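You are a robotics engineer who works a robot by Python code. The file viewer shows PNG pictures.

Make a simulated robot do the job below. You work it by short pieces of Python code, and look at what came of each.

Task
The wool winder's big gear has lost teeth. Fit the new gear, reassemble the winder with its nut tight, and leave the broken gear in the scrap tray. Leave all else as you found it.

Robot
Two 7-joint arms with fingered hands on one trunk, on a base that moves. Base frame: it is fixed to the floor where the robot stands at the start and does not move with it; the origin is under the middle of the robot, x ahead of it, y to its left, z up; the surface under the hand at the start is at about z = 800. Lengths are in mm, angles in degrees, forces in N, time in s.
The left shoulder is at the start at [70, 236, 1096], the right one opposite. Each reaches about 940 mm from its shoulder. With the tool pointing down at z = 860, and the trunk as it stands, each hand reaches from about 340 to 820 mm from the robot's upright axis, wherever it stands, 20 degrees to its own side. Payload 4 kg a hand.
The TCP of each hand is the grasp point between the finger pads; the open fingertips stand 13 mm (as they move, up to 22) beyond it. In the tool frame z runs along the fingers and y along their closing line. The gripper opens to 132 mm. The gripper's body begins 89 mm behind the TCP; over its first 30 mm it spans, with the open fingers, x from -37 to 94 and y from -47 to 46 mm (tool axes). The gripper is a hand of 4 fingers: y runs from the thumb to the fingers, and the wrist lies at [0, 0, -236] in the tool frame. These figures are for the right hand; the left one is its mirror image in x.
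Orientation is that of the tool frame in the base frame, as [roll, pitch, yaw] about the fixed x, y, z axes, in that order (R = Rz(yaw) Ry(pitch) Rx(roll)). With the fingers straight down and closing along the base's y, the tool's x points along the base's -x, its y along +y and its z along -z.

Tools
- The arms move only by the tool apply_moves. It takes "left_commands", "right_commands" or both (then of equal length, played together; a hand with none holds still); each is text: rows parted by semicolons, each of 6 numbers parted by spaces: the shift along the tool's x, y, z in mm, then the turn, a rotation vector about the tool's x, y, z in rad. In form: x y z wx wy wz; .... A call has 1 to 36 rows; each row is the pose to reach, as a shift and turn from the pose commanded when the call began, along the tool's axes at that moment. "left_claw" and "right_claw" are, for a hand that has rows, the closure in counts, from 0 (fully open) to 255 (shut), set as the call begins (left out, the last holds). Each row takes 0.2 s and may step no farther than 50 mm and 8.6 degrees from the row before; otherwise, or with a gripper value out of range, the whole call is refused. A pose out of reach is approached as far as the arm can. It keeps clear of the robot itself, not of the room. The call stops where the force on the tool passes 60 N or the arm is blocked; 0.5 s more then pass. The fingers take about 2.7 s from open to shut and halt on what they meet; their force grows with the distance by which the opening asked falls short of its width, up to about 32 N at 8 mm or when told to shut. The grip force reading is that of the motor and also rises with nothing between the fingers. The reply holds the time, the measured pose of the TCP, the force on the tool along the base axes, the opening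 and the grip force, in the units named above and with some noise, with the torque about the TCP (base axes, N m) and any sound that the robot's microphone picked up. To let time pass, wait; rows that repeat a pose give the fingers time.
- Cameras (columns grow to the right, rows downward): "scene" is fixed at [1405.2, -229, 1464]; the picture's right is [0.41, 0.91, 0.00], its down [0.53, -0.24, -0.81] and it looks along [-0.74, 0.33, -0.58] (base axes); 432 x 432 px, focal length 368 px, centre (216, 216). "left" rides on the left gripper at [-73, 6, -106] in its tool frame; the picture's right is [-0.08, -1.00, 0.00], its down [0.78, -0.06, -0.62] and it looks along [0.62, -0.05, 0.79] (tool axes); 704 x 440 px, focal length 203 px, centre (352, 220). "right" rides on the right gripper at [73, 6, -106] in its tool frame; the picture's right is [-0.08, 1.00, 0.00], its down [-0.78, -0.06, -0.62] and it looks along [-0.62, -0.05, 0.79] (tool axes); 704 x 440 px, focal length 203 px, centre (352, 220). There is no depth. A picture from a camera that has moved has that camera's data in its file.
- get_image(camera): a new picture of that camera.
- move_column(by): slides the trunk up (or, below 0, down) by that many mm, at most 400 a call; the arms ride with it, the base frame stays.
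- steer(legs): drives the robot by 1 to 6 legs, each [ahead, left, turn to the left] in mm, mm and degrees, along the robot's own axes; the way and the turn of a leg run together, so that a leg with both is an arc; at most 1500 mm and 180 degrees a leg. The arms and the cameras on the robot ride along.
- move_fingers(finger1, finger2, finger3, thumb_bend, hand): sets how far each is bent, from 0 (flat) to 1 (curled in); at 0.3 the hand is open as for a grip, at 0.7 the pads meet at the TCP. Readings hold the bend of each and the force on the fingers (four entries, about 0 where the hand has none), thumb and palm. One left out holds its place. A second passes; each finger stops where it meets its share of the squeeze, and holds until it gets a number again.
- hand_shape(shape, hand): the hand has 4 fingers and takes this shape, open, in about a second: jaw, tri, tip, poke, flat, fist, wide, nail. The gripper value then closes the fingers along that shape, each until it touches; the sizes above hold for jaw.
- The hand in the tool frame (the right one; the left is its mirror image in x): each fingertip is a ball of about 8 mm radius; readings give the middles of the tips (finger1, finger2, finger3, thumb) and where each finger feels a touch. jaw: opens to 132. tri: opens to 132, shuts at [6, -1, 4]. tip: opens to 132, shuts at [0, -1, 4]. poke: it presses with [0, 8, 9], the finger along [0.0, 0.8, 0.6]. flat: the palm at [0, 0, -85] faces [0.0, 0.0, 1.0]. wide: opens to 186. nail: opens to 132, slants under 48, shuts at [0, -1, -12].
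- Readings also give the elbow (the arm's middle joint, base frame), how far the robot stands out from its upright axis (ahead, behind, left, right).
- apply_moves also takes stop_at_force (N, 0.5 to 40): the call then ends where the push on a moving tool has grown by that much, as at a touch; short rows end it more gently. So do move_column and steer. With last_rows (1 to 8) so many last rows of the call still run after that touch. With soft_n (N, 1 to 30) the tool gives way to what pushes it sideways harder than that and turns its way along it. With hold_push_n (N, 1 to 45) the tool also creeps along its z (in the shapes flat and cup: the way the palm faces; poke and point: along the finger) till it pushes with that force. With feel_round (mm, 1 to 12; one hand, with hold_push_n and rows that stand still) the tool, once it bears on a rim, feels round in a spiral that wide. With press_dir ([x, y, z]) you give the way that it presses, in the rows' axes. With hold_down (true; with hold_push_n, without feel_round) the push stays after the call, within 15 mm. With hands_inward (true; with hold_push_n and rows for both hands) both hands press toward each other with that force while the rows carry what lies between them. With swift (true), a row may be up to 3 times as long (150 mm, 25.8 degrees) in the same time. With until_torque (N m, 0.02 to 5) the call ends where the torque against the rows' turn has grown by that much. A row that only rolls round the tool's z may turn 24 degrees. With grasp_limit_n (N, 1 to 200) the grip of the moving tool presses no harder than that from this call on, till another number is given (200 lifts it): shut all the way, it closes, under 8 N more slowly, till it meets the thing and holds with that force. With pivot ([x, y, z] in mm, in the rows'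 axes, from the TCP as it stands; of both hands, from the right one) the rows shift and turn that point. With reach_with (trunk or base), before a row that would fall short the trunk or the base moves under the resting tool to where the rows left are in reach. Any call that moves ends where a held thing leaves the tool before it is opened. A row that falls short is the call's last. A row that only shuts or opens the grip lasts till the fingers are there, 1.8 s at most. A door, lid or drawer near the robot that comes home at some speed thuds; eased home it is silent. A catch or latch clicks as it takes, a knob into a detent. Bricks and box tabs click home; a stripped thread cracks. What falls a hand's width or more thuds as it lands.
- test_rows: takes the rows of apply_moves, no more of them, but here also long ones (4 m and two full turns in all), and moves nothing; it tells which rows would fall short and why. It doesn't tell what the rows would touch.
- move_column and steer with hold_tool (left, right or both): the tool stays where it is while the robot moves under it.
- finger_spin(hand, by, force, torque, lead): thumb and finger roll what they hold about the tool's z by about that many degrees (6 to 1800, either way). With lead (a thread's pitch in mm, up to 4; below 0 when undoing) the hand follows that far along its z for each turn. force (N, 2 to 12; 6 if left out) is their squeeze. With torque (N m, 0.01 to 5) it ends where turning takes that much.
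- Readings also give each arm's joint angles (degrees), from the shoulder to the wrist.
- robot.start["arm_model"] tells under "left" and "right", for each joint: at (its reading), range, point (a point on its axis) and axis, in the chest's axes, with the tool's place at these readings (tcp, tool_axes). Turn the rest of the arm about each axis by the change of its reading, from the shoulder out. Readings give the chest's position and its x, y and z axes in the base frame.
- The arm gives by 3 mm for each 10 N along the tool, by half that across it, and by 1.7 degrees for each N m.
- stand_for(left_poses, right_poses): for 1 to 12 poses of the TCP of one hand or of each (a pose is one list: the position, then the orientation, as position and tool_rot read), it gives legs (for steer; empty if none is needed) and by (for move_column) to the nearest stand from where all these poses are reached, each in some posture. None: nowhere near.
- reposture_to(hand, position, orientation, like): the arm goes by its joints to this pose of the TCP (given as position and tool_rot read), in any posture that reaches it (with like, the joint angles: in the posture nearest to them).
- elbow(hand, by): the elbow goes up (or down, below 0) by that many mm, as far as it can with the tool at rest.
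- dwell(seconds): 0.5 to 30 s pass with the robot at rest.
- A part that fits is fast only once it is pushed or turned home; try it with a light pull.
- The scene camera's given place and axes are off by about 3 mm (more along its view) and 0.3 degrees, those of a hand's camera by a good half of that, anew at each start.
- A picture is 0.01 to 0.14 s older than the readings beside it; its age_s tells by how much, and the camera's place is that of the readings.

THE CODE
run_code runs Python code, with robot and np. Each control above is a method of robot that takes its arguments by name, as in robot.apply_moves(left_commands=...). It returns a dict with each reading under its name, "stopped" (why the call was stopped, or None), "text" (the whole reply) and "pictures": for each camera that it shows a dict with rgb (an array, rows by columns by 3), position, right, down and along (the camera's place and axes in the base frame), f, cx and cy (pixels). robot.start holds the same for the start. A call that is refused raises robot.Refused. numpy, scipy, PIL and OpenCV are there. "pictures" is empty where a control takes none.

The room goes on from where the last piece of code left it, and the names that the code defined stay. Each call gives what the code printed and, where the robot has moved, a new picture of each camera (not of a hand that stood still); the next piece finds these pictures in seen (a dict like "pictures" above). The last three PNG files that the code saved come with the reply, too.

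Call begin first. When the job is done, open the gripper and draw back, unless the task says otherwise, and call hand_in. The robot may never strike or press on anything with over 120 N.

Request:
begin()

```text
The code runs in /workdir/runs/start0.
clock: 0.0
left_position: [353.2, 434.4, 1008.0]
left_tool_rot: [-179.9, 0.0, 179.9]
left_contact_force: [-0.4, 0.7, -0.2]
left_torque: [-0.02, 0.03, -0.02]
left_gripper_width: 131.6
left_gripper_force: 0.0
left_shape: jaw
left_bend: [0.3, 0.3, 0.3, 0.3]
left_finger forces: [0.0, 0.0, 0.1, 0.0, 0.1, 0.0]
left_fingertips: [[-23.2, 73.3, 5.0], [0.4, 73.8, 4.4], [22.9, 73.4, 5.1], [-0.5, -75.8, 4.3]]
left_joint angles: [10.5, 134.8, 1.1, 123.1, -72.7, 43.3, -143.8]
left_elbow: [55.7, 480.9, 1343.1]
right_position: [478.0, 83.5, 1019.4]
right_tool_rot: [-179.9, -0.1, -180.0]
right_contact_force: [0.3, 0.1, 0.6]
right_torque: [-0.02, -0.02, -0.01]
right_gripper_width: 131.9
right_gripper_force: 0.0
right_shape: jaw
right_bend: [0.3, 0.3, 0.3, 0.3]
right_finger forces: [0.0, 0.1, 0.1, 0.1, 0.0, 0.0]
right_fingertips: [[22.6, 74.2, 5.3], [-0.3, 73.9, 5.2], [-22.6, 73.5, 4.8], [-0.1, -75.7, 4.0]]
right_joint angles: [130.9, -4.4, -102.5, 78.6, -83.7, 42.9, 80.8]
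right_elbow: [334.9, -175.7, 1315.8]
trunk travel left (down, up): [-575.0, 365.0]
robot x, y, heading: [-0.6, -2.1, 0.0]
stands out: [527.0, 288.0, 567.0, 295.0]
chest position: [3.6, 2.4, 1095.5]
chest axes: [[1.0, 0.0, -0.0026], [0.0, 1.0, -0.0019], [0.0026, 0.0019, 1.0]]
at 0 s; pictures: scene, right, left
```

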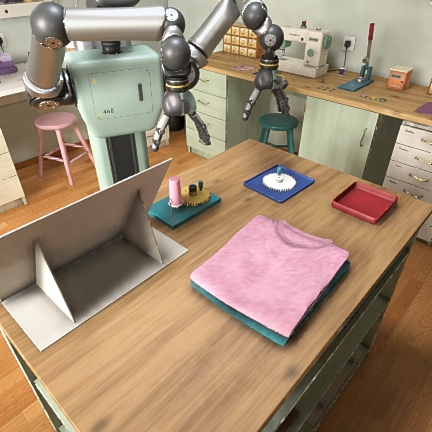

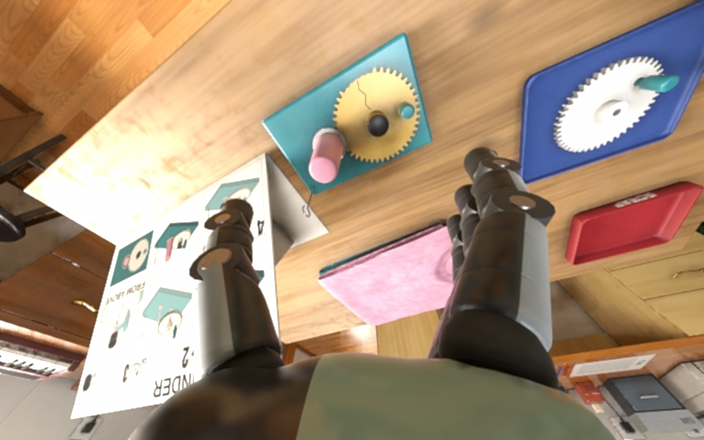

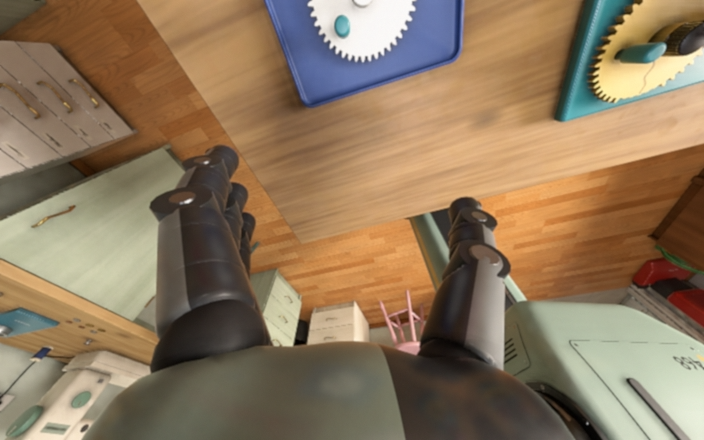

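```python
import numpy as np, cv2, json
from PIL import Image
from scipy.spatial.transform import Rotation as Rot
print(robot.start.keys())
print([m for m in dir(robot) if not m.startswith('_')])
for k,p in robot.start['pictures'].items():
    print(k,{a:(b if a!='rgb' else b.shape) for a,b in p.items()})
print(robot.start['arm_model'])
def save(pic,name,box=None,s=3,rot=0):
    im=Image.fromarray(pic['rgb'] if isinstance(pic,dict) else pic)
    if box: im=im.crop(box)
    im=im.resize((int(im.width*s),int(im.height*s)),Image.BICUBIC)
    if rot: im=im.rotate(rot,expand=True)
    im.save(name)
P=robot.start['pictures']
save(P['scene'],'a.png',(0,120,432,360),3)
save(P['right'],'b.png',(250,20,450,210),5)
save(P['right'],'c.png',(50,140,300,430),4,180)
```

```text
dict_keys(['stopped', 'text', 'clock', 'left_position', 'left_tool_rot', 'left_contact_force', 'left_torque', 'left_gripper_width', 'left_gripper_force', 'left_shape', 'left_bend', 'left_finger forces', 'left_fingertips', 'left_joint angles', 'left_elbow', 'right_position', 'right_tool_rot', 'right_contact_force', 'right_torque', 'right_gripper_width', 'right_gripper_force', 'right_shape', 'right_bend', 'right_finger forces', 'right_fingertips', 'right_joint angles', 'right_elbow', 'trunk travel left (down, up)', 'robot x, y, heading', 'stands out', 'chest position', 'chest axes', 'pictures', 'arm_model'])
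['Refused', 'start']
scene {'position': array([1405.2, -229. , 1464. ]), 'right': array([0.41  , 0.9121, 0.    ]), 'down': array([ 0.5334, -0.2398, -0.8112]), 'along': array([-0.7398,  0.3326, -0.5848]), 'f': 368.3, 'cx': 216.0, 'cy': 216.0, 'age_s': 0.1, 'rgb': (432, 432, 3)}
right {'position': array([ 405.6,   88.6, 1127.1]), 'right': array([ 0.0782,  0.9969, -0.0012]), 'down': array([ 0.7857, -0.0609,  0.6157]), 'along': array([ 0.6137, -0.0491, -0.788 ]), 'f': 202.6, 'cx': 352.0, 'cy': 220.0, 'age_s': 0.095, 'rgb': (440, 704, 3)}
left {'position': array([ 427.2,  438.7, 1116.1]), 'right': array([ 0.078 , -0.9969,  0.0014]), 'down': array([-0.7848, -0.0605,  0.6168]), 'along': array([-0.6148, -0.0492, -0.7871]), 'f': 202.6, 'cx': 352.0, 'cy': 220.0, 'age_s': 0.125, 'rgb': (440, 704, 3)}
{'left': {'at': [10.53, 134.8, 1.08, 123.12, -72.75, 43.31, -143.81], 'range': [[-66.0, 170.0], [-23.0, 147.0], [-147.0, 147.0], [2.0, 144.0], [-84.0, 84.0], [-115.0, 115.0], [-172.0, 172.0]], 'point': [[67.2, 160.2, 0.8], [67.2, 233.4, 0.9], [53.6, 307.2, 73.2], [52.6, 479.0, 248.1], [315.9, 385.8, 210.1], [347.9, 429.4, 153.2], [348.2, 429.6, 98.2]], 'axis': [[0.0, -1.0, -0.0019], [0.9827, -0.0003, 0.1852], [0.1305, -0.7083, -0.6937], [0.1499, 0.7058, -0.6924], [-0.4261, -0.5858, -0.6894], [-0.8075, 0.5898, -0.002], [-0.0044, -0.0026, 1.0]], 'slides': [False, False, False, False, False, False, False], 'tcp': [349.0, 430.0, -83.1], 'tool_axes': [[-1.0, -0.0008, -0.0044], [-0.0008, 1.0, 0.0026], [0.0044, 0.0026, -1.0]]}, 'right': {'at': [130.88, -4.38, -102.51, 78.64, -83.66, 42.89, 80.84], 'range': [[-66.0, 170.0], [-23.0, 147.0], [-147.0, 147.0], [2.0, 144.0], [-84.0, 84.0], [-115.0, 115.0], [-172.0, 172.0]], 'point': [[67.2, -164.4, 0.1], [67.2, -237.6, 0.0], [145.5, -229.8, 68.2],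 [331.1, -180.9, 220.8], [418.9, 87.0, 220.5], [471.9, 78.7, 163.2], [472.1, 78.8, 108.2]], 'axis': [[0.0, -1.0, -0.0019], [0.6564, 0.0014, -0.7544], [0.7522, 0.0752, 0.6546], [-0.6533, 0.2147, 0.726], [0.7205, -0.1182, 0.6833], [0.1589, 0.9873, 0.0032], [0.0042, 0.0026, -1.0]], 'slides': [False, False, False, False, False, False, False], 'tcp': [472.9, 79.3, -73.1], 'tool_axes': [[-1.0, -0.0003, -0.0042], [-0.0003, 1.0, 0.0026], [0.0042, 0.0026, -1.0]]}}
at 0 s; pictures: a.png, b.png, c.png
```

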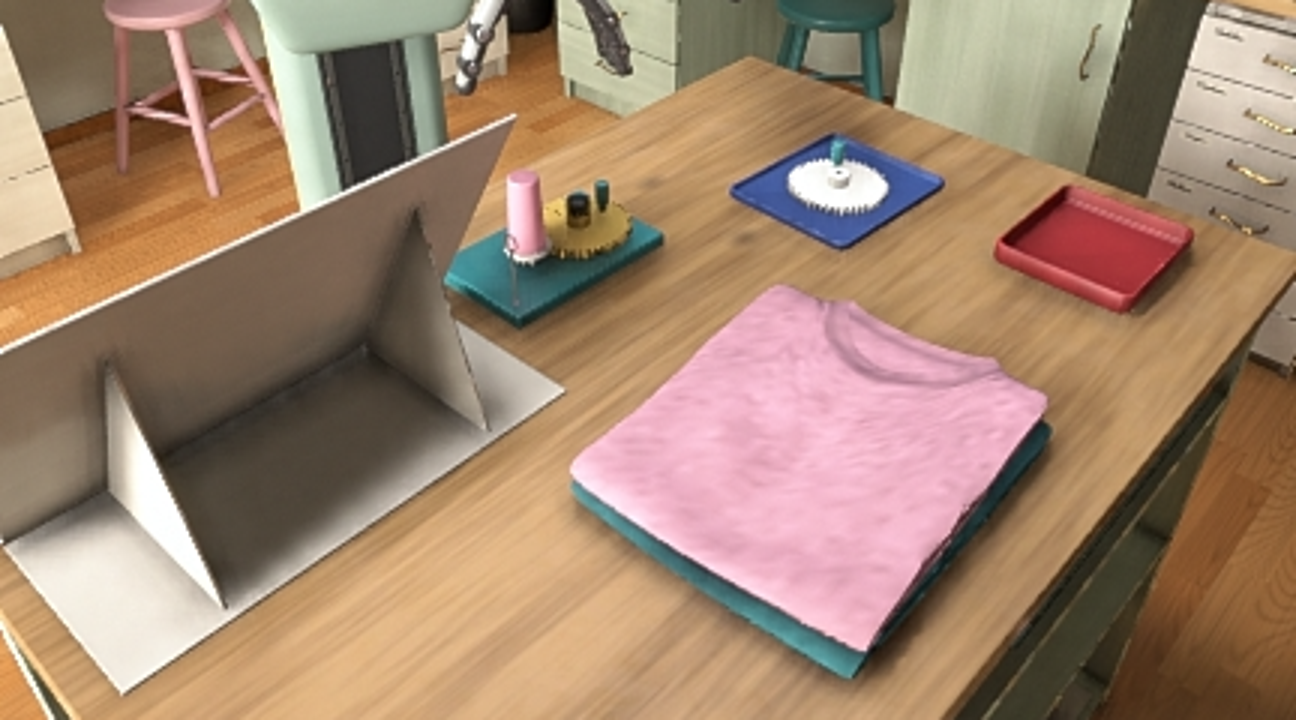

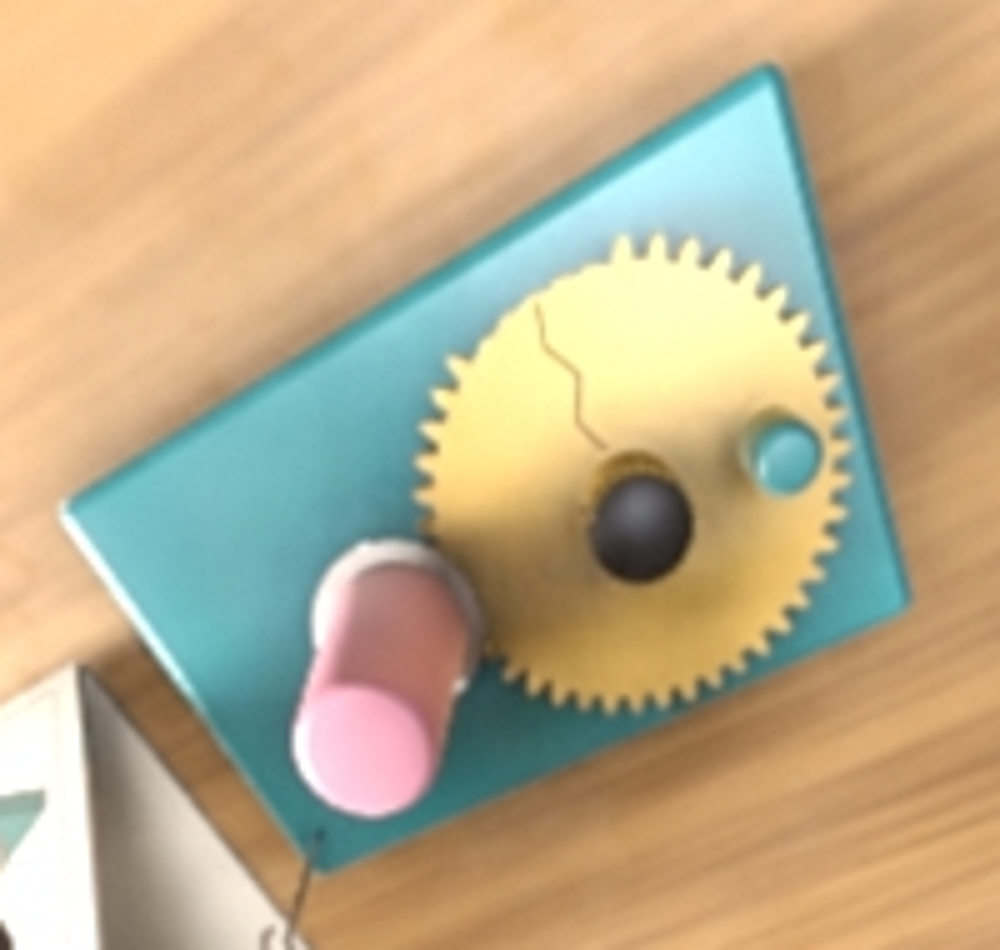

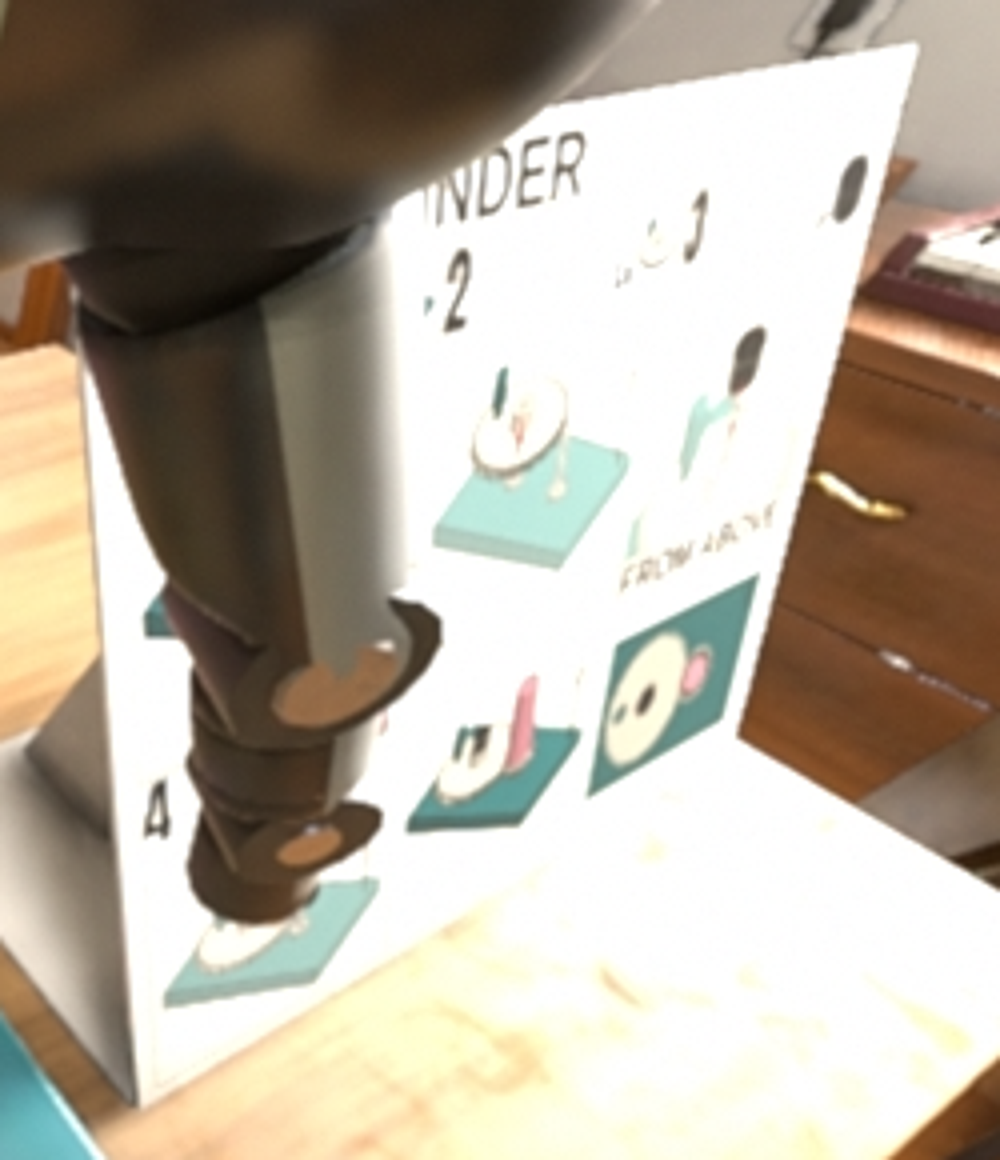

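```python
def ray(p,u,v):
    d=np.array(p['along'])+np.array(p['right'])*(u-p['cx'])/p['f']+np.array(p['down'])*(v-p['cy'])/p['f']
    return np.array(p['position'],float),d/np.linalg.norm(d)
def onz(p,u,v,z):
    o,d=ray(p,u,v); return o+d*(z-o[2])/d[2]
def proj(p,X):
    d=np.array(X,float)-p['position']; w=d@p['along']
    return np.array([p['cx']+p['f']*(d@p['right'])/w,p['cy']+p['f']*(d@p['down'])/w])
def tri(obs):
    A=np.zeros((3,3));b=np.zeros(3)
    for p,u,v in obs:
        o,d=ray(p,u,v);M=np.eye(3)-np.outer(d,d);A+=M;b+=M@o
    X=np.linalg.solve(A,b)
    return X,[np.round(proj(p,X)-[u,v],1) for p,u,v in obs]
np.set_printoptions(precision=2,suppress=True,linewidth=160)
S,Rr,L=P['scene'],P['right'],P['left']
print('nut',tri([(S,577/3,120+200/3),(Rr,250+642/5,20+528/5)]))
print('knob',tri([(S,602/3,120+185/3),(Rr,250+785/5,20+455/5),(L,623,55)]))
print('spool',tri([(S,522/3,120+178/3),(Rr,250+362/5,20+750/5)]))
print('newknob',tri([(S,837/3,120+144/3),(Rr,672,82),(L,342,29)]))
print('newhub',tri([(S,839/3,120+176/3),(Rr,617,111)]))
for n,(u,v) in dict(b1=(445,280),b2=(520,325),b3=(663,245),blue1=(730,193),blue2=(835,135),blue3=(945,185),blue4=(843,250),red1=(995,262),red2=(1070,190),red3=(1193,245),red4=(1128,312),card1=(565,390),card2=(123,693),card3=(3,545),t1=(752,57),sh1=(572,490),sh2=(855,680),sh3=(1050,435),sh4=(780,300)).items():
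    print(n,onz(S,u/3,120+v/3,800))
print('cardtop',tri([(S,514/3,120+117/3),(Rr,281,343)]))
for n,(u,v) in dict(c1=(266,152),c2=(116,246),c3=(328,232),t=(24,190),t2=(233,0)).items():
    print(n,onz(Rr,u,v,800))
print(onz(L,301,243,800),onz(L,704,144,800))
```

```text
nut (array([468.58, 113.12, 861.47]), [array([ 0.8, -0.2]), array([-2. , -0.5])])
knob (array([452.89, 152.48, 852.87]), [array([2.2, 2.2]), array([ 1.7, -4.5]), array([11.9,  2.1])])
spool (array([495.98,  46.56, 917.71]), [array([ 0.7, -0. ]), array([-1.9, -0.4])])
newknob (array([450.84, 447.32, 846.88]), [array([ 1.3, -0.6]), array([-2.9, -1.3]), array([2.7, 0.6])])
newhub (array([483.81, 428.96, 826.23]), [array([ 0.6, -0.8]), array([-4. , -0.1])])
b1 [465.86 -37.74 800.  ]
b2 [570.34   8.52 800.  ]
b3 [499.04 196.26 800.  ]
blue1 [431.56 313.63 800.  ]
blue2 [359.22 502.04 800.  ]
blue3 [519.33 553.6  800.  ]
blue4 [587.53 369.33 800.  ]
red1 [673.27 504.23 800.  ]
red2 [588.85 680.2  800.  ]
red3 [735.09 721.38 800.  ]
red4 [798.87 568.6  800.  ]
card1 [679.13  14.53 800.  ]
card2 [ 848.87 -371.03  800.  ]
card3 [ 671.16 -448.44  800.  ]
t1 [105.48 520.37 800.  ]
sh1 [797.92 -24.28 800.  ]
sh2 [1044.71   89.38  800.  ]
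sh3 [907.09 377.32 800.  ]
sh4 [638.95 262.01 800.  ]
cardtop (array([ 612.17,    5.33, 1046.73]), [array([-0.5, -0. ]), array([ 1.3, -0. ])])
c1 [509.83 -60.06 800.  ]
c2 [ 693.8  -474.52  800.  ]
c3 [688.99  14.25 800.  ]
t [ 543.85 -528.15  800.  ]
t2 [341.48 -39.13 800.  ]
[108.41 524.56 800.  ] [ 369.68 -108.39  800.  ]
at 0 s; pictures: none, as the robot has not moved
```

```python
ST={'r':robot.start}
def RM(rpy): return Rot.from_euler('xyz',rpy,degrees=True).as_matrix()
def RPY(R): return Rot.from_matrix(R).as_euler('xyz',degrees=True)
def pose(h):
    r=ST['r']; return np.array(r[h+'_position'],float),RM(r[h+'_tool_rot'])
def upd(r,h=None,show=True):
    if 'right_position' in r or 'left_position' in r:
        d=dict(ST['r']); d.update(r); ST['r']=d
    if show:
        for hh in ([h] if h else ['left','right']):
            q=ST['r']
            print(f"t={q['clock']} {hh} p={q[hh+'_position']} rot={q[hh+'_tool_rot']} F={q[hh+'_contact_force']} T={q[hh+'_torque']} w={q[hh+'_gripper_width']} g={q[hh+'_gripper_force']} ff={q[hh+'_finger forces']}")
        if r.get('stopped'): print('STOPPED:',r['stopped'])
        known=('clock','left_','right_','trunk travel','robot x','stands out','chest ')
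        for line in r.get('text','').split('\n'):
            if line.strip() and not line.startswith(known): print('  >',line)
    return r
def down(yaw,tilt=0):
    # tool pointing down; yaw = heading of the tool's -x; tilt leans the fingers toward that heading
    return Rot.from_euler('z',yaw,degrees=True).as_matrix()@Rot.from_euler('y',-tilt,degrees=True).as_matrix()@np.diag([-1.,1,-1])
def mkrows(h,p,R=None,step=30,astep=6,hold=0,nmin=1,frm=None):
    p0,R0=frm if frm is not None else pose(h)
    if R is None: R=R0
    dp=R0.T@(np.array(p,float)-p0); w=Rot.from_matrix(R0.T@R).as_rotvec()
    n=int(max(nmin,np.ceil(np.linalg.norm(dp)/step),np.ceil(np.degrees(np.linalg.norm(w))/astep)))
    rows=[np.r_[dp*(i+1)/n,w*(i+1)/n] for i in range(n)]
    rows+= [rows[-1]]*hold
    return rows
def fmt(rows): return '; '.join(' '.join(f'{x:.4f}' for x in r) for r in rows)
def go(h,p,R=None,step=30,astep=6,hold=0,claw=None,show=True,nmin=1,**kw):
    rows=mkrows(h,p,R,step,astep,hold,nmin)
    a={h+'_commands':fmt(rows)}
    if claw is not None: a[h+'_claw']=claw
    return upd(robot.apply_moves(**a,**kw),h,show)
def test(h,p,R=None,frm=None):
    r=robot.test_rows(**{h+'_commands':fmt(mkrows(h,p,R,50,8))}); print(r['text']); return r
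def pic(c): 
    r=robot.get_image(camera=c); return r['pictures'][c]
R1=down(23.5,45)
test('right',[420,-200,1060],down(23.5,20))
test('right',[545,-280,1010],R1)
```

```text
every row is in reach
right fingertips at the last pose, as now bent (base frame): [[371.0, -142.0, 1048.0], [391.0, -133.0, 1055.0], [411.0, -124.0, 1063.0], [450.0, -270.0, 1056.0]]
every row is in reach
right fingertips at the last pose, as now bent (base frame): [[503.0, -219.0, 990.0], [518.0, -212.0, 1007.0], [533.0, -206.0, 1023.0], [577.0, -349.0, 1007.0]]
at 0 s; pictures: scene
```

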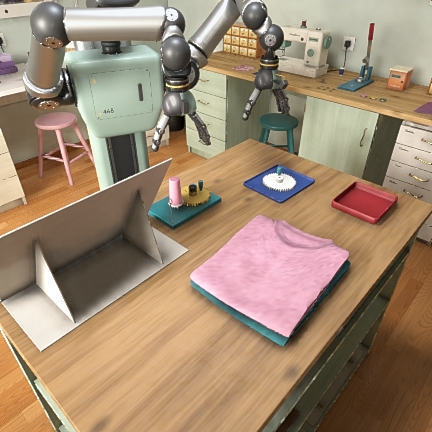

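```python
go('right',[440,-200,1060],down(23.5,20))
go('right',[535,-280,1010],R1)
upd(robot.hand_shape(shape='wide',hand='right'),'right')
c1=pic('right'); save(c1,'a.png',(130,0,570,330),3,180)
```

```text
t=3.1 right p=[439.1, -202.7, 1060.5] rot=[179.8, 19.9, -156.6] F=[-0.5, 0.0, -0.8] T=[0.01, 0.01, 0.0] w=131.9 g=0.0 ff=[0.1, 0.0, 0.0, 0.0, 0.0, 0.0]
  > right joints allow a turn about the tool's z of: [110.0, -230.0]
t=5.1 right p=[535.5, -278.1, 1010.5] rot=[-179.9, 45.1, -156.6] F=[0.3, 0.0, -0.2] T=[0.02, -0.03, 0.02] w=131.9 g=0.0 ff=[0.0, 0.1, 0.1, 0.0, 0.0, 0.1]
  > right joints allow a turn about the tool's z of: [130.0, -200.0]
t=6.0 right p=[535.4, -278.0, 1010.7] rot=[-179.9, 45.1, -156.6] F=[-0.1, 0.2, 0.2] T=[0.02, 0.0, -0.01] w=183.9 g=0.1 ff=[0.0, 0.1, 0.1, 0.0, 0.0, 0.0]
at 6 s; pictures: scene, right, a.png
```

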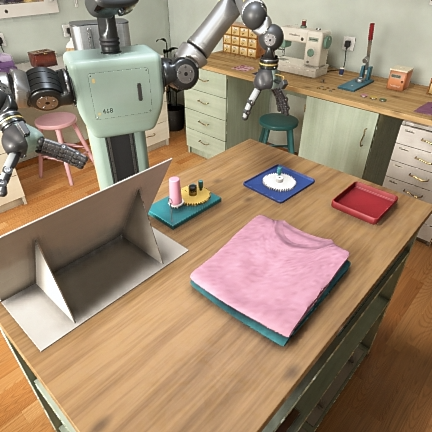

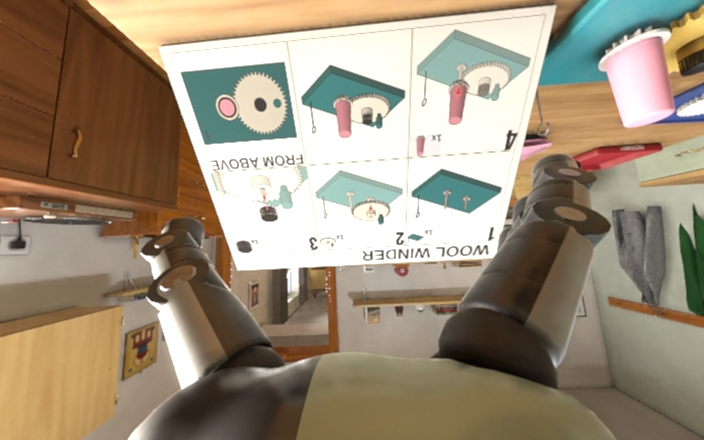

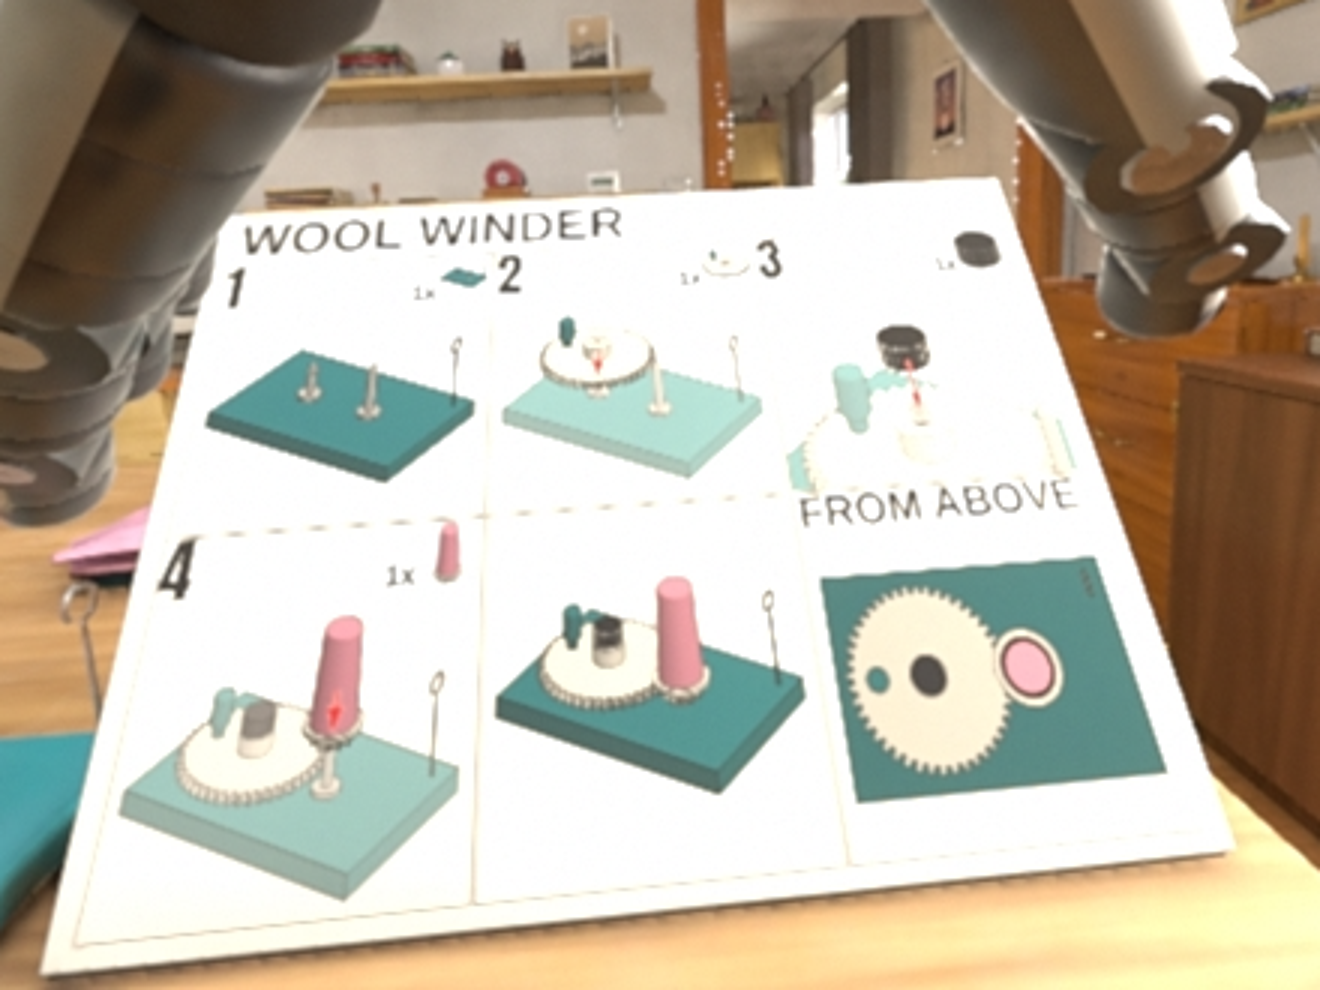

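```python
upd(robot.hand_shape(shape='jaw',hand='right'),'right')
go('right',[440,-150,1020],down(50,40))
V={}
V['a']=pic('right')
go('right',[440,20,975],down(50,40))
V['b']=pic('right')
save(V['b'],'a.png',(200,0,500,260),4,180)
print(ST['r']['right_joint angles'],ST['r']['right_elbow'])
```

```text
t=6.9 right p=[535.5, -278.0, 1010.6] rot=[-179.9, 45.1, -156.6] F=[1.5, 0.0, 0.1] T=[-0.05, -0.02, 0.0] w=132.0 g=0.0 ff=[0.0, 0.0, 0.0, 0.1, 0.1, 0.0]
t=8.6 right p=[439.6, -150.4, 1020.5] rot=[-179.5, 39.8, -129.6] F=[0.8, -0.2, 1.2] T=[-0.03, 0.01, 0.0] w=131.1 g=0.0 ff=[0.1, 0.0, 0.0, 0.1, 0.0, 0.0]
  > right joints allow a turn about the tool's z of: [130.0, -200.0]
t=10.5 right p=[436.8, 21.6, 974.9] rot=[179.5, 40.5, -130.5] F=[-0.6, 0.3, 0.2] T=[0.03, 0.0, 0.0] w=131.1 g=0.0 ff=[0.0, 0.0, 0.0, 0.0, 0.1, 0.0]
  > right joints allow a turn about the tool's z of: [110.0, -230.0]
[135.2, 33.8, -109.9, 138.4, -43.5, -4.9, 59.6] [293.0, -404.7, 1301.2]
at 11 s; pictures: scene, right, a.png
```

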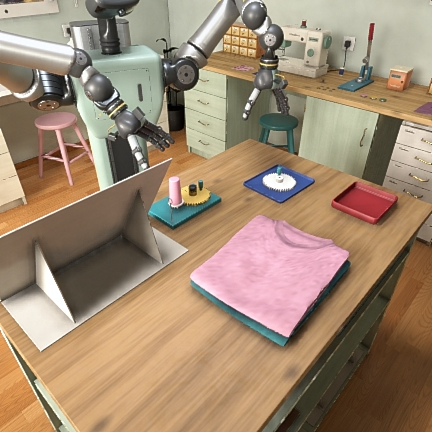

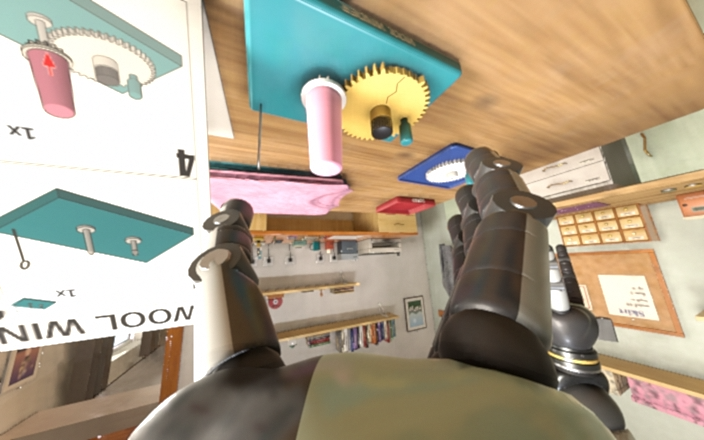

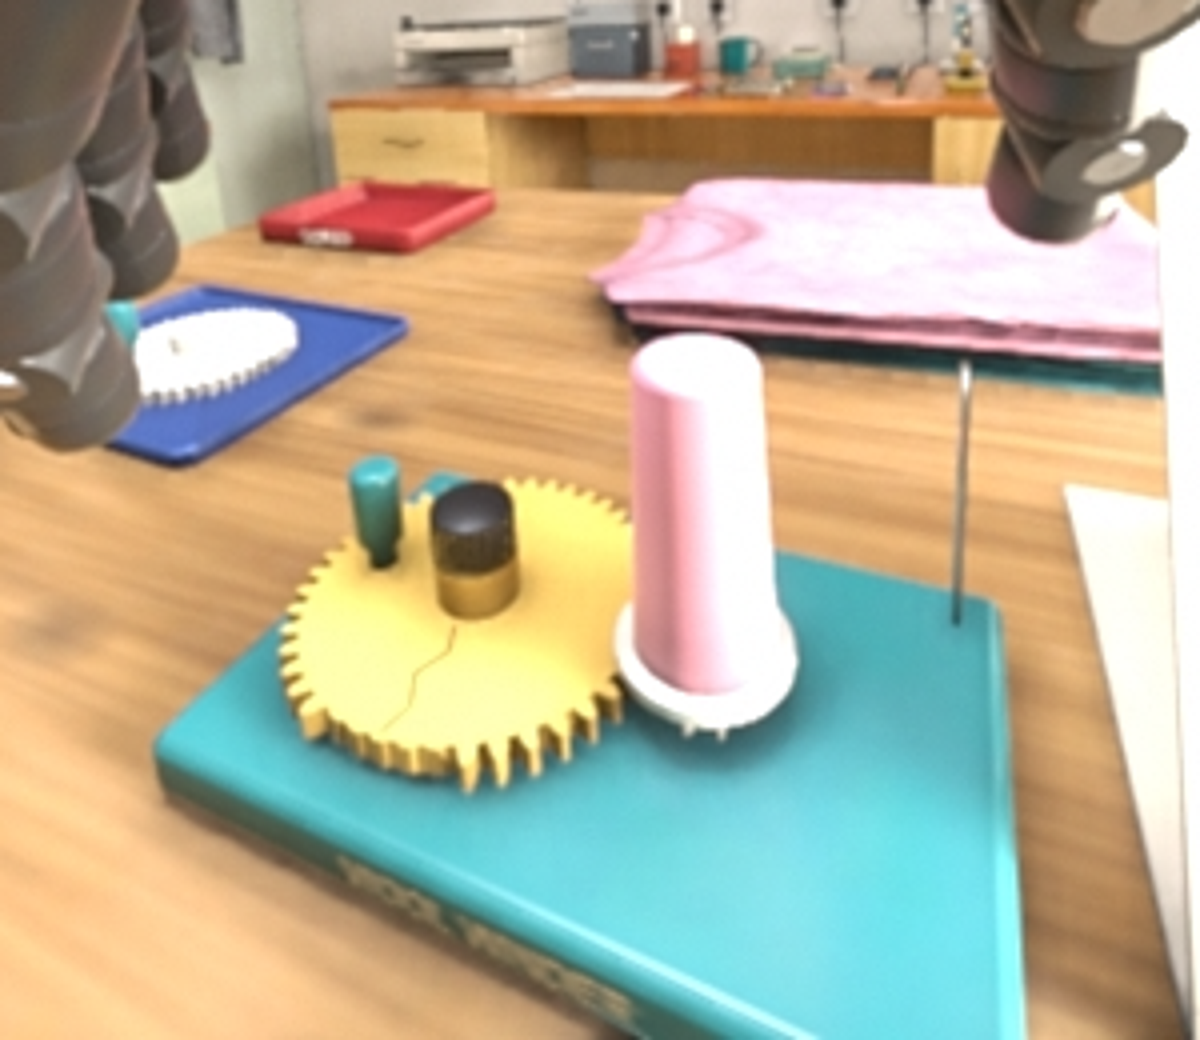

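```python
go('right',[450,110,965],down(15,30))
upd(robot.dwell(seconds=0.5),'right')
V['c']=pic('right')
go('right',[480,150,965],down(-25,15))
upd(robot.dwell(seconds=0.5),'right')
V['d']=pic('right')
go('right',[480,110,965],down(23,-5))
upd(robot.dwell(seconds=0.5),'right')
V['e']=pic('right')
save(V['c'],'a.png',(220,0,520,260),4)
save(V['d'],'b.png',(180,0,480,260),4)
save(V['e'],'c.png',(200,0,500,260),4)
print(ST['r']['right_joint angles'],ST['r']['right_elbow'])
```

```text
t=12.4 right p=[452.5, 109.3, 964.7] rot=[-179.9, 29.9, -164.6] F=[-0.7, -0.8, -0.9] T=[0.0, 0.02, -0.02] w=131.1 g=0.0 ff=[0.1, 0.0, 0.1, 0.0, 0.0, 0.0]
  > right joints allow a turn about the tool's z of: [70.0, -290.0]
t=12.9 right p=[451.2, 108.2, 963.9] rot=[-179.8, 29.9, -164.5] F=[0.1, 0.0, 0.1] T=[-0.03, 0.0, -0.03] w=131.1 g=0.1 ff=[0.0, 0.0, 0.0, 0.0, 0.1, 0.1]
t=15.9 right p=[478.4, 146.5, 965.4] rot=[179.7, 16.1, 157.3] F=[0.6, 0.8, 0.3] T=[-0.01, 0.01, 0.0] w=131.1 g=0.0 ff=[0.0, 0.0, 0.0, 0.1, 0.1, 0.1]
  > right joints allow a turn about the tool's z of: [50.0, -10.0]
t=16.4 right p=[478.4, 146.5, 965.4] rot=[179.7, 16.1, 157.3] F=[0.5, 0.4, 0.1] T=[-0.02, -0.03, 0.03] w=131.1 g=0.0 ff=[0.1, 0.0, 0.0, 0.1, 0.0, 0.1]
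t=18.7 right p=[481.2, 111.9, 967.3] rot=[179.8, -5.1, -157.1] F=[0.9, 1.0, -0.1] T=[0.01, 0.01, -0.02] w=131.1 g=0.0 ff=[0.0, 0.0, 0.1, 0.0, 0.1, 0.0]
  > right joints allow a turn about the tool's z of: [110.0, -60.0]
t=19.2 right p=[480.9, 111.4, 967.5] rot=[179.7, -5.2, -157.1] F=[-0.3, 0.5, 1.2] T=[0.02, 0.01, 0.03] w=131.1 g=0.0 ff=[0.0, 0.1, 0.0, 0.1, 0.1, 0.0]
[133.6, -12.9, -118.0, 76.3, -64.7, 54.7, 66.0] [320.0, -130.4, 1312.4]
at 19 s; pictures: scene, right, a.png, b.png, c.png
```

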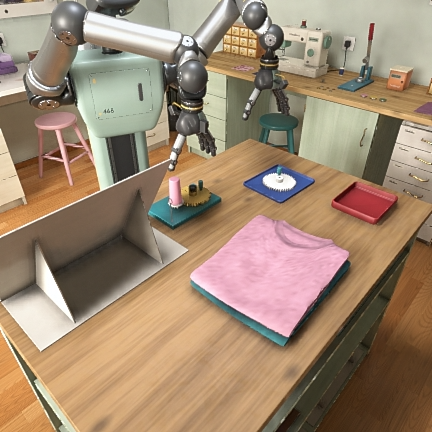

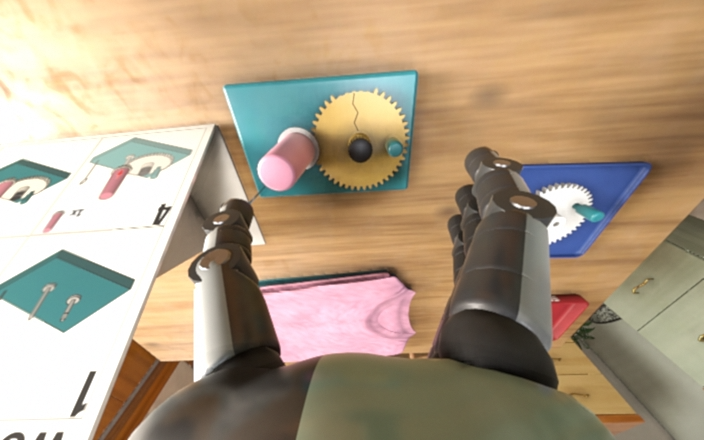

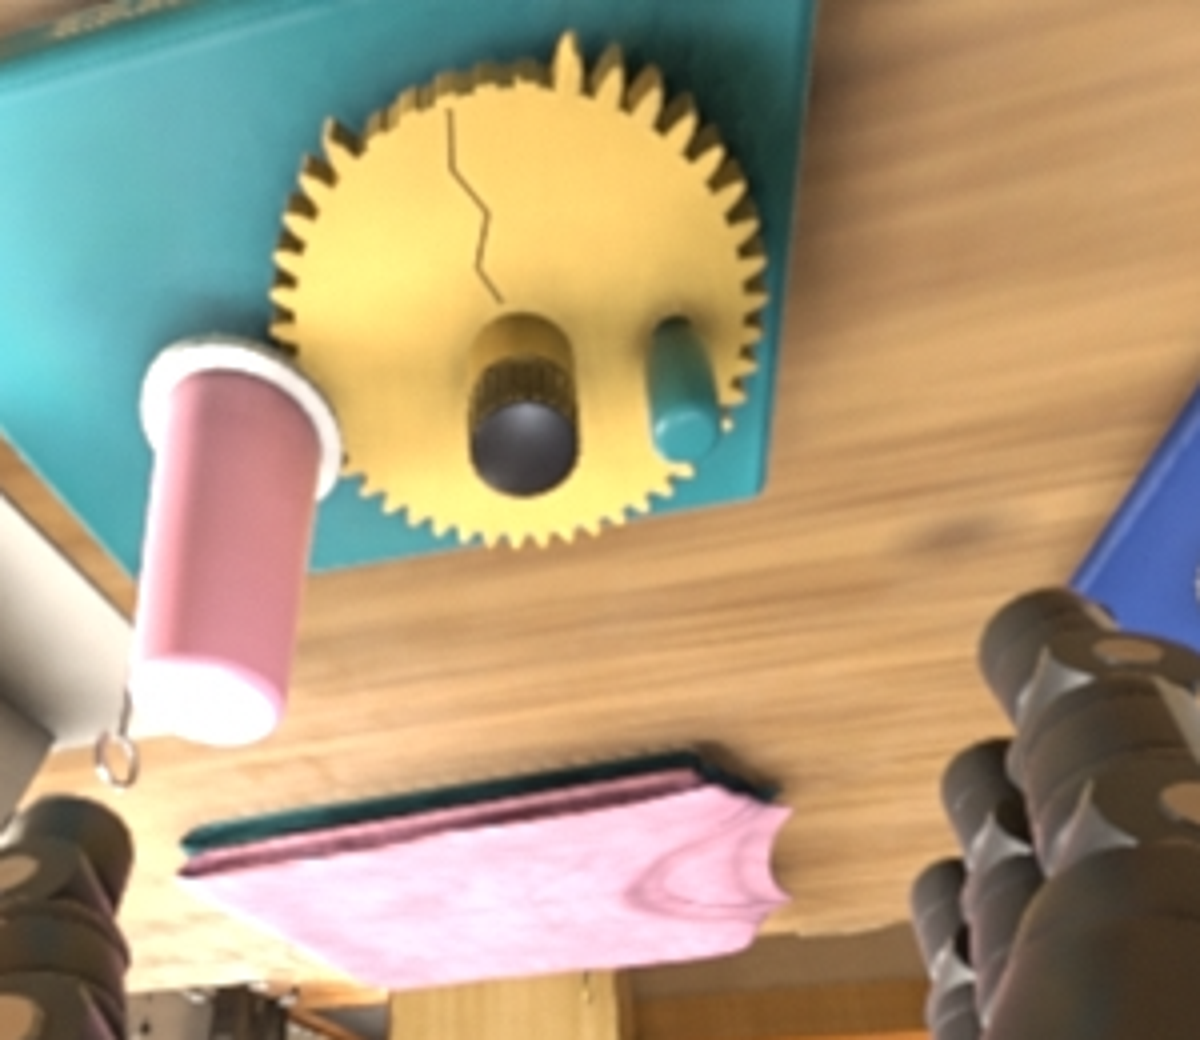

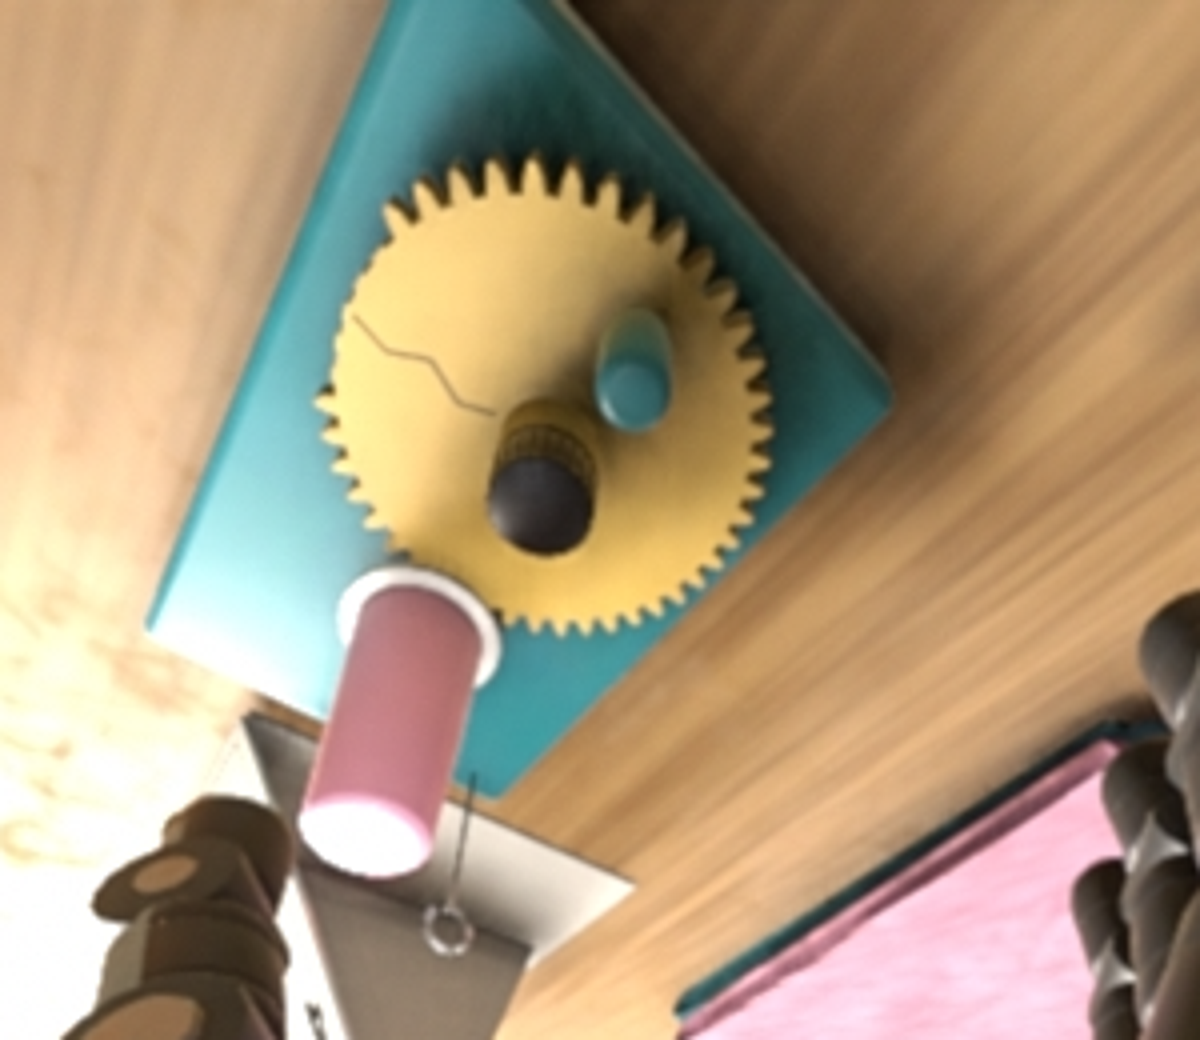

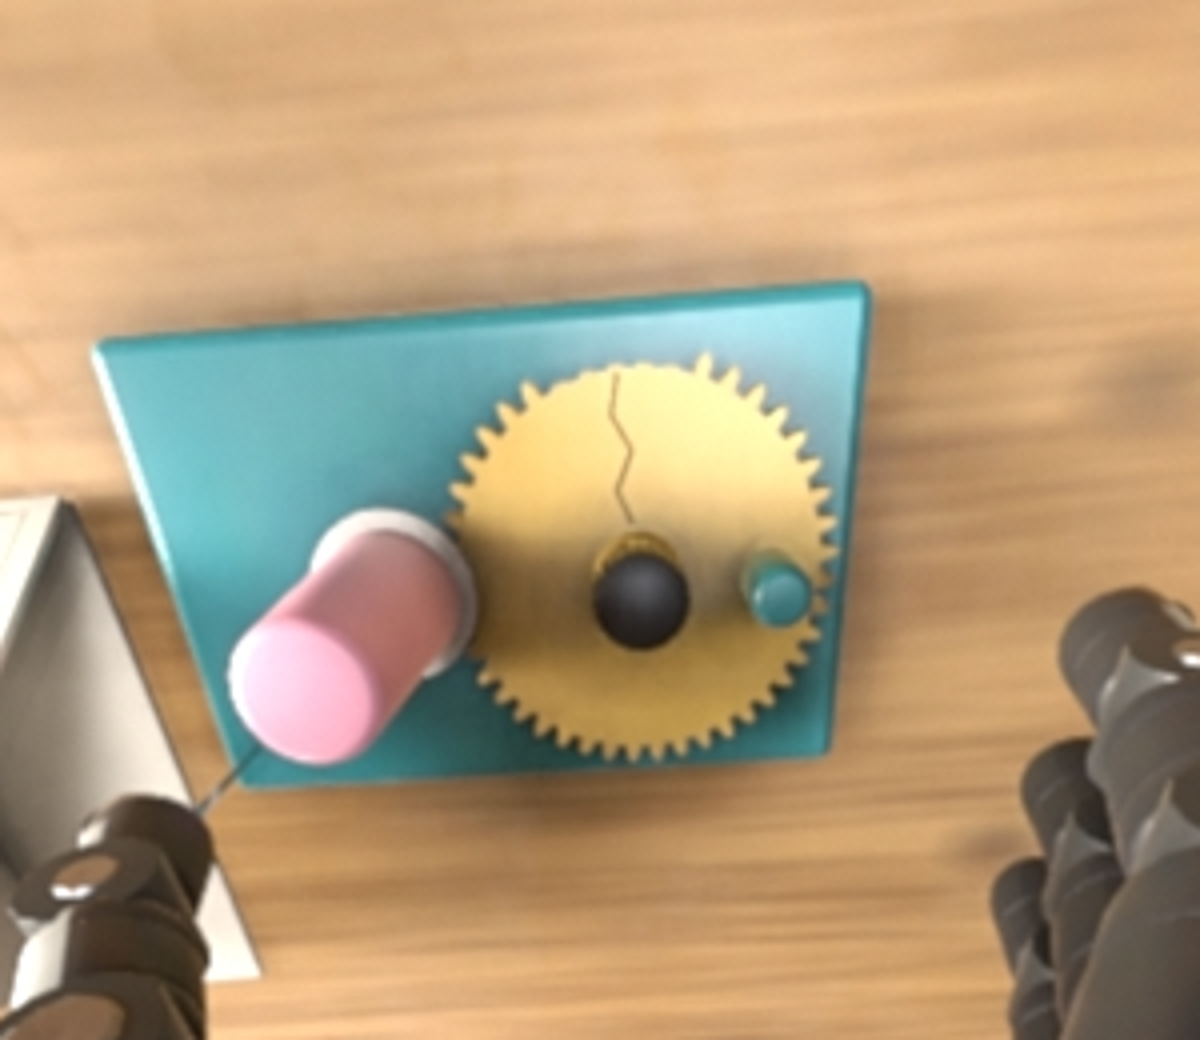

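```python
fb=lambda x,y:(V['b'],500-x/4,260-y/4)
fc=lambda x,y:(V['c'],220+x/4,y/4)
fd=lambda x,y:(V['d'],180+x/4,y/4)
fe=lambda x,y:(V['e'],200+x/4,y/4)
OB=dict(nut=[fb(473,507),fc(524,447),fd(541,505),fe(641,601)],
knob=[fb(375,468),fc(686,436),fd(633,393),fe(779,595)],
spool=[fb(697,368),fc(205,700),fd(367,835),fe(303,690)],
cin=[fb(455,628),fc(501,301),fd(493,413),fe(632,520)],
cout=[fb(388,727),fc(450,110),fd(354,316),fe(616,374)],
wf=[fb(957,625),fd(473,773)],ring=[fc(118,760),fd(447,930)],
k1=[fb(160,745),fe(866,288)],k2=[fb(998,603),fd(492,797),fe(243,785)],k3=[fc(763,495),fd(888,398),fe(828,752)],k4=[fd(150,628),fe(97,348)])
for k,o in OB.items(): print(k,*tri(o))
from PIL import ImageDraw
def circ(c,r,n=72,R=None):
    a=np.linspace(0,2*np.pi,n+1); Q=np.c_[r*np.cos(a),r*np.sin(a),0*a]
    if R is not None: Q=Q@R.T
    return np.array(c)+Q
def overlay(p,name,curves,box,s=5,rot=0):
    im=Image.fromarray(p['rgb']).crop(box); im=im.resize((int(im.width*s),int(im.height*s)),Image.BICUBIC)
    d=ImageDraw.Draw(im)
    for cv in curves:
        q=[tuple((proj(p,X)-box[:2])*s) for X in cv]
        if len(q)==1: d.line([(q[0][0]-6,q[0][1]),(q[0][0]+6,q[0][1])],fill=(255,0,0)); d.line([(q[0][0],q[0][1]-6),(q[0][0],q[0][1]+6)],fill=(255,0,0))
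        else: d.line(q,fill=(255,0,0),width=1)
    if rot: im=im.rotate(rot,expand=True)
    if name: im.save(name)
    return im
```

```text
nut [468.02 114.96 861.82] [array([ 0.1, -1.2]), array([-1. ,  1.7]), array([-0.1,  0.6]), array([ 1.7, -0.4])]
knob [454.53 147.79 867.18] [array([ 0.2, -1.2]), array([-1.5,  1.3]), array([-0.6,  0.9]), array([2.4, 0. ])]
spool [494.6   48.65 918.15] [array([-0.6, -0.5]), array([-0.6,  1.1]), array([-0.5,  0. ]), array([ 2. , -0.2])]
cin [454.1  107.84 834.48] [array([-0. , -0.7]), array([-1.1,  1.5]), array([0.1, 0.1]), array([ 1.3, -0.5])]
cout [423.01  92.75 834.66] [array([ 1. , -1.8]), array([-1.6,  3. ]), array([0.2, 0.6]), array([ 1.5, -0.2])]
wf [563.03  11.88 823.32] [array([ 0.1, -0.1]), array([0. , 0.1])]
ring [564.52  11.37 895.04] [array([-0.3,  0.6]), array([ 0.1, -0.6])]
k1 [385.42 146.66 820.76] [array([-0.3,  0.1]), array([ 0.2, -0.3])]
k2 [581.09   6.96 821.48] [array([-0.1, -0.6]), array([0. , 0.8]), array([ 0.7, -0.3])]
k3 [504.32 197.77 820.01] [array([-1.6, -0.1]), array([0.6, 0.6]), array([ 1.3, -0.5])]
k4 [462.81 -45.35 814.41] [array([0.3, 0.2]), array([-0.1, -0.4])]
at 19 s; pictures: none, as the robot has not moved
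```

```python
from scipy.optimize import least_squares
def corr(p,d):
    # d: shift (camera axes, mm), rotvec (camera axes, deg), [k1]
    C=np.c_[p['right'],p['down'],p['along']]
    U,_,Vt=np.linalg.svd(C); C=U@Vt
    C2=C@Rot.from_rotvec(np.radians(d[3:6])).as_matrix()
    q=dict(p); q['position']=np.array(p['position'])+C@d[:3]; q['right'],q['down'],q['along']=C2.T
    if len(d)>6: q['f']=p['f']*(1+d[6]/100)
    return q
def tri2(obs):
    X,_=tri(obs); return X
def resid(d,OB,sig=(1.5,1.5,2,.2,.2,.2)):
    out=[]
    for k,o in OB.items():
        oo=[(corr(p,d),u,v) for p,u,v in o]; X=tri2(oo)
        for p,u,v in oo: out+=list((proj(p,X)-[u,v])/0.4)
    return np.r_[out,np.array(d[:6])/sig]
OB2={k:v for k,v in OB.items() if k in('nut','knob','spool','cin','cout','wf','ring')}
for sig in [(1.5,1.5,2,.2,.2,.2),(10,10,10,2,2,2)]:
    s=least_squares(resid,np.zeros(6),args=(OB2,np.array(sig)))
    print(s.x,np.sqrt(np.mean(s.fun[:-6]**2))*.4)
    for k,o in OB2.items(): print(k,*tri([(corr(p,s.x),u,v) for p,u,v in o]))
for k in V: print(k,V[k]['position'],V[k]['age_s'])
print({k:ST['r'][k] for k in ('robot x, y, heading','chest position','chest axes')})
```

```text
[-2.02  1.82  5.27  0.62  0.76 -0.75] 0.7460402535824735
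nut [469.14 114.38 862.82] [array([-0.2, -0.6]), array([-0.9,  1.2]), array([-0.2, -0.1]), array([ 1.3, -0.2])]
knob [455.41 146.31 867.86] [array([-0.3, -0.5]), array([-1.4,  0.7]), array([-0.6, -0.2]), array([1.9, 0.1])]
spool [496.37  50.59 918.74] [array([-0.8, -0.1]), array([-0.3,  0.6]), array([-0.8, -0.2]), array([1.8, 0.1])]
cin [455.56 107.04 835.75] [array([-0.2, -0.1]), array([-0.9,  0.8]), array([ 0. , -0.5]), array([ 0.7, -0.2])]
cout [425.32  91.66 836.13] [array([ 0.6, -0.9]), array([-1.3,  2. ]), array([ 0.1, -0.1]), array([ 0.9, -0. ])]
wf [564.9   14.59 824.09] [array([ 0.3, -0.5]), array([0.1, 0.4])]
ring [565.88  14.93 895.41] [array([-0.1,  0.2]), array([ 0. , -0.2])]
[-8.96  0.72 12.88  0.49  2.61 -2.14] 0.543349582267219
nut [471.14 111.53 865.16] [array([-0.2, -0.3]), array([-0.3,  0.6]), array([-0.1, -0. ]), array([ 0.6, -0.3])]
knob [456.78 141.67 869.7 ] [array([-0.5, -0.1]), array([-0.8,  0.2]), array([-0.3, -0.2]), array([ 1.3, -0.1])]
spool [499.05  51.68 919.64] [array([-0.7, -0. ]), array([-0.1, -0. ]), array([-1. ,  0.1]), array([1.7, 0.6])]
cin [458.59 103.94 838.9 ] [array([-0.1,  0.3]), array([-0.1,  0.1]), array([ 0.3, -0.5]), array([-0.4, -0.3])]
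cout [430.12  88.04 839.02] [array([ 0.6, -0.2]), array([-0.4,  0.9]), array([ 0.4, -0.2]), array([-0.3, -0.2])]
wf [567.94  18.72 828.27] [array([ 0.7, -1.1]), array([0.2, 1. ])]
ring [567.41  19.96 897.66] [array([ 0.2, -0.3]), array([-0.1,  0.3])]
a [ 357.2 -241.8 1055. ] 0.1
b [ 352.7  -70.1 1009.9] 0.106
c [ 336.7   84.2 1021.1] 0.107
d [ 388.4  189.7 1048.8] 0.102
e [ 420.6   89.1 1079.3] 0.095
{'robot x, y, heading': [-0.6, -2.1, 0.0], 'chest position': [2.5, 2.1, 1096.4], 'chest axes': [[1.0, 0.0, -0.0026], [0.0, 1.0, -0.0021], [0.0026, 0.0021, 1.0]]}
at 19 s; pictures: none, as the robot has not moved
```

```python
def rect(p,z,x0,x1,y0,y1,res=0.5):
    xs=np.arange(x1,x0,-res); ys=np.arange(y1,y0,-res)
    X,Y=np.meshgrid(xs,ys,indexing='ij')
    D=np.stack([X,Y,np.full_like(X,z,dtype=float)],-1)-np.array(p['position'])
    w=D@p['along']; w=np.where(w>1,w,np.nan)
    u=p['cx']+p['f']*(D@p['right'])/w-0.5; v=p['cy']+p['f']*(D@p['down'])/w-0.5
    return cv2.remap(p['rgb'],np.nan_to_num(u,nan=-9).astype('f4'),np.nan_to_num(v,nan=-9).astype('f4'),cv2.INTER_CUBIC)
V['s']=P['right']
ims=[rect(V[k],834.5,370,600,-50,220,0.5) for k in 'bcdes']
ims.append(rect(P['left'],834.5,370,600,-50,220,0.5))
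Image.fromarray(np.vstack([np.hstack(ims[:3]),np.hstack(ims[3:])])).save('a.png')
```

```text
at 19 s; pictures: a.png
```

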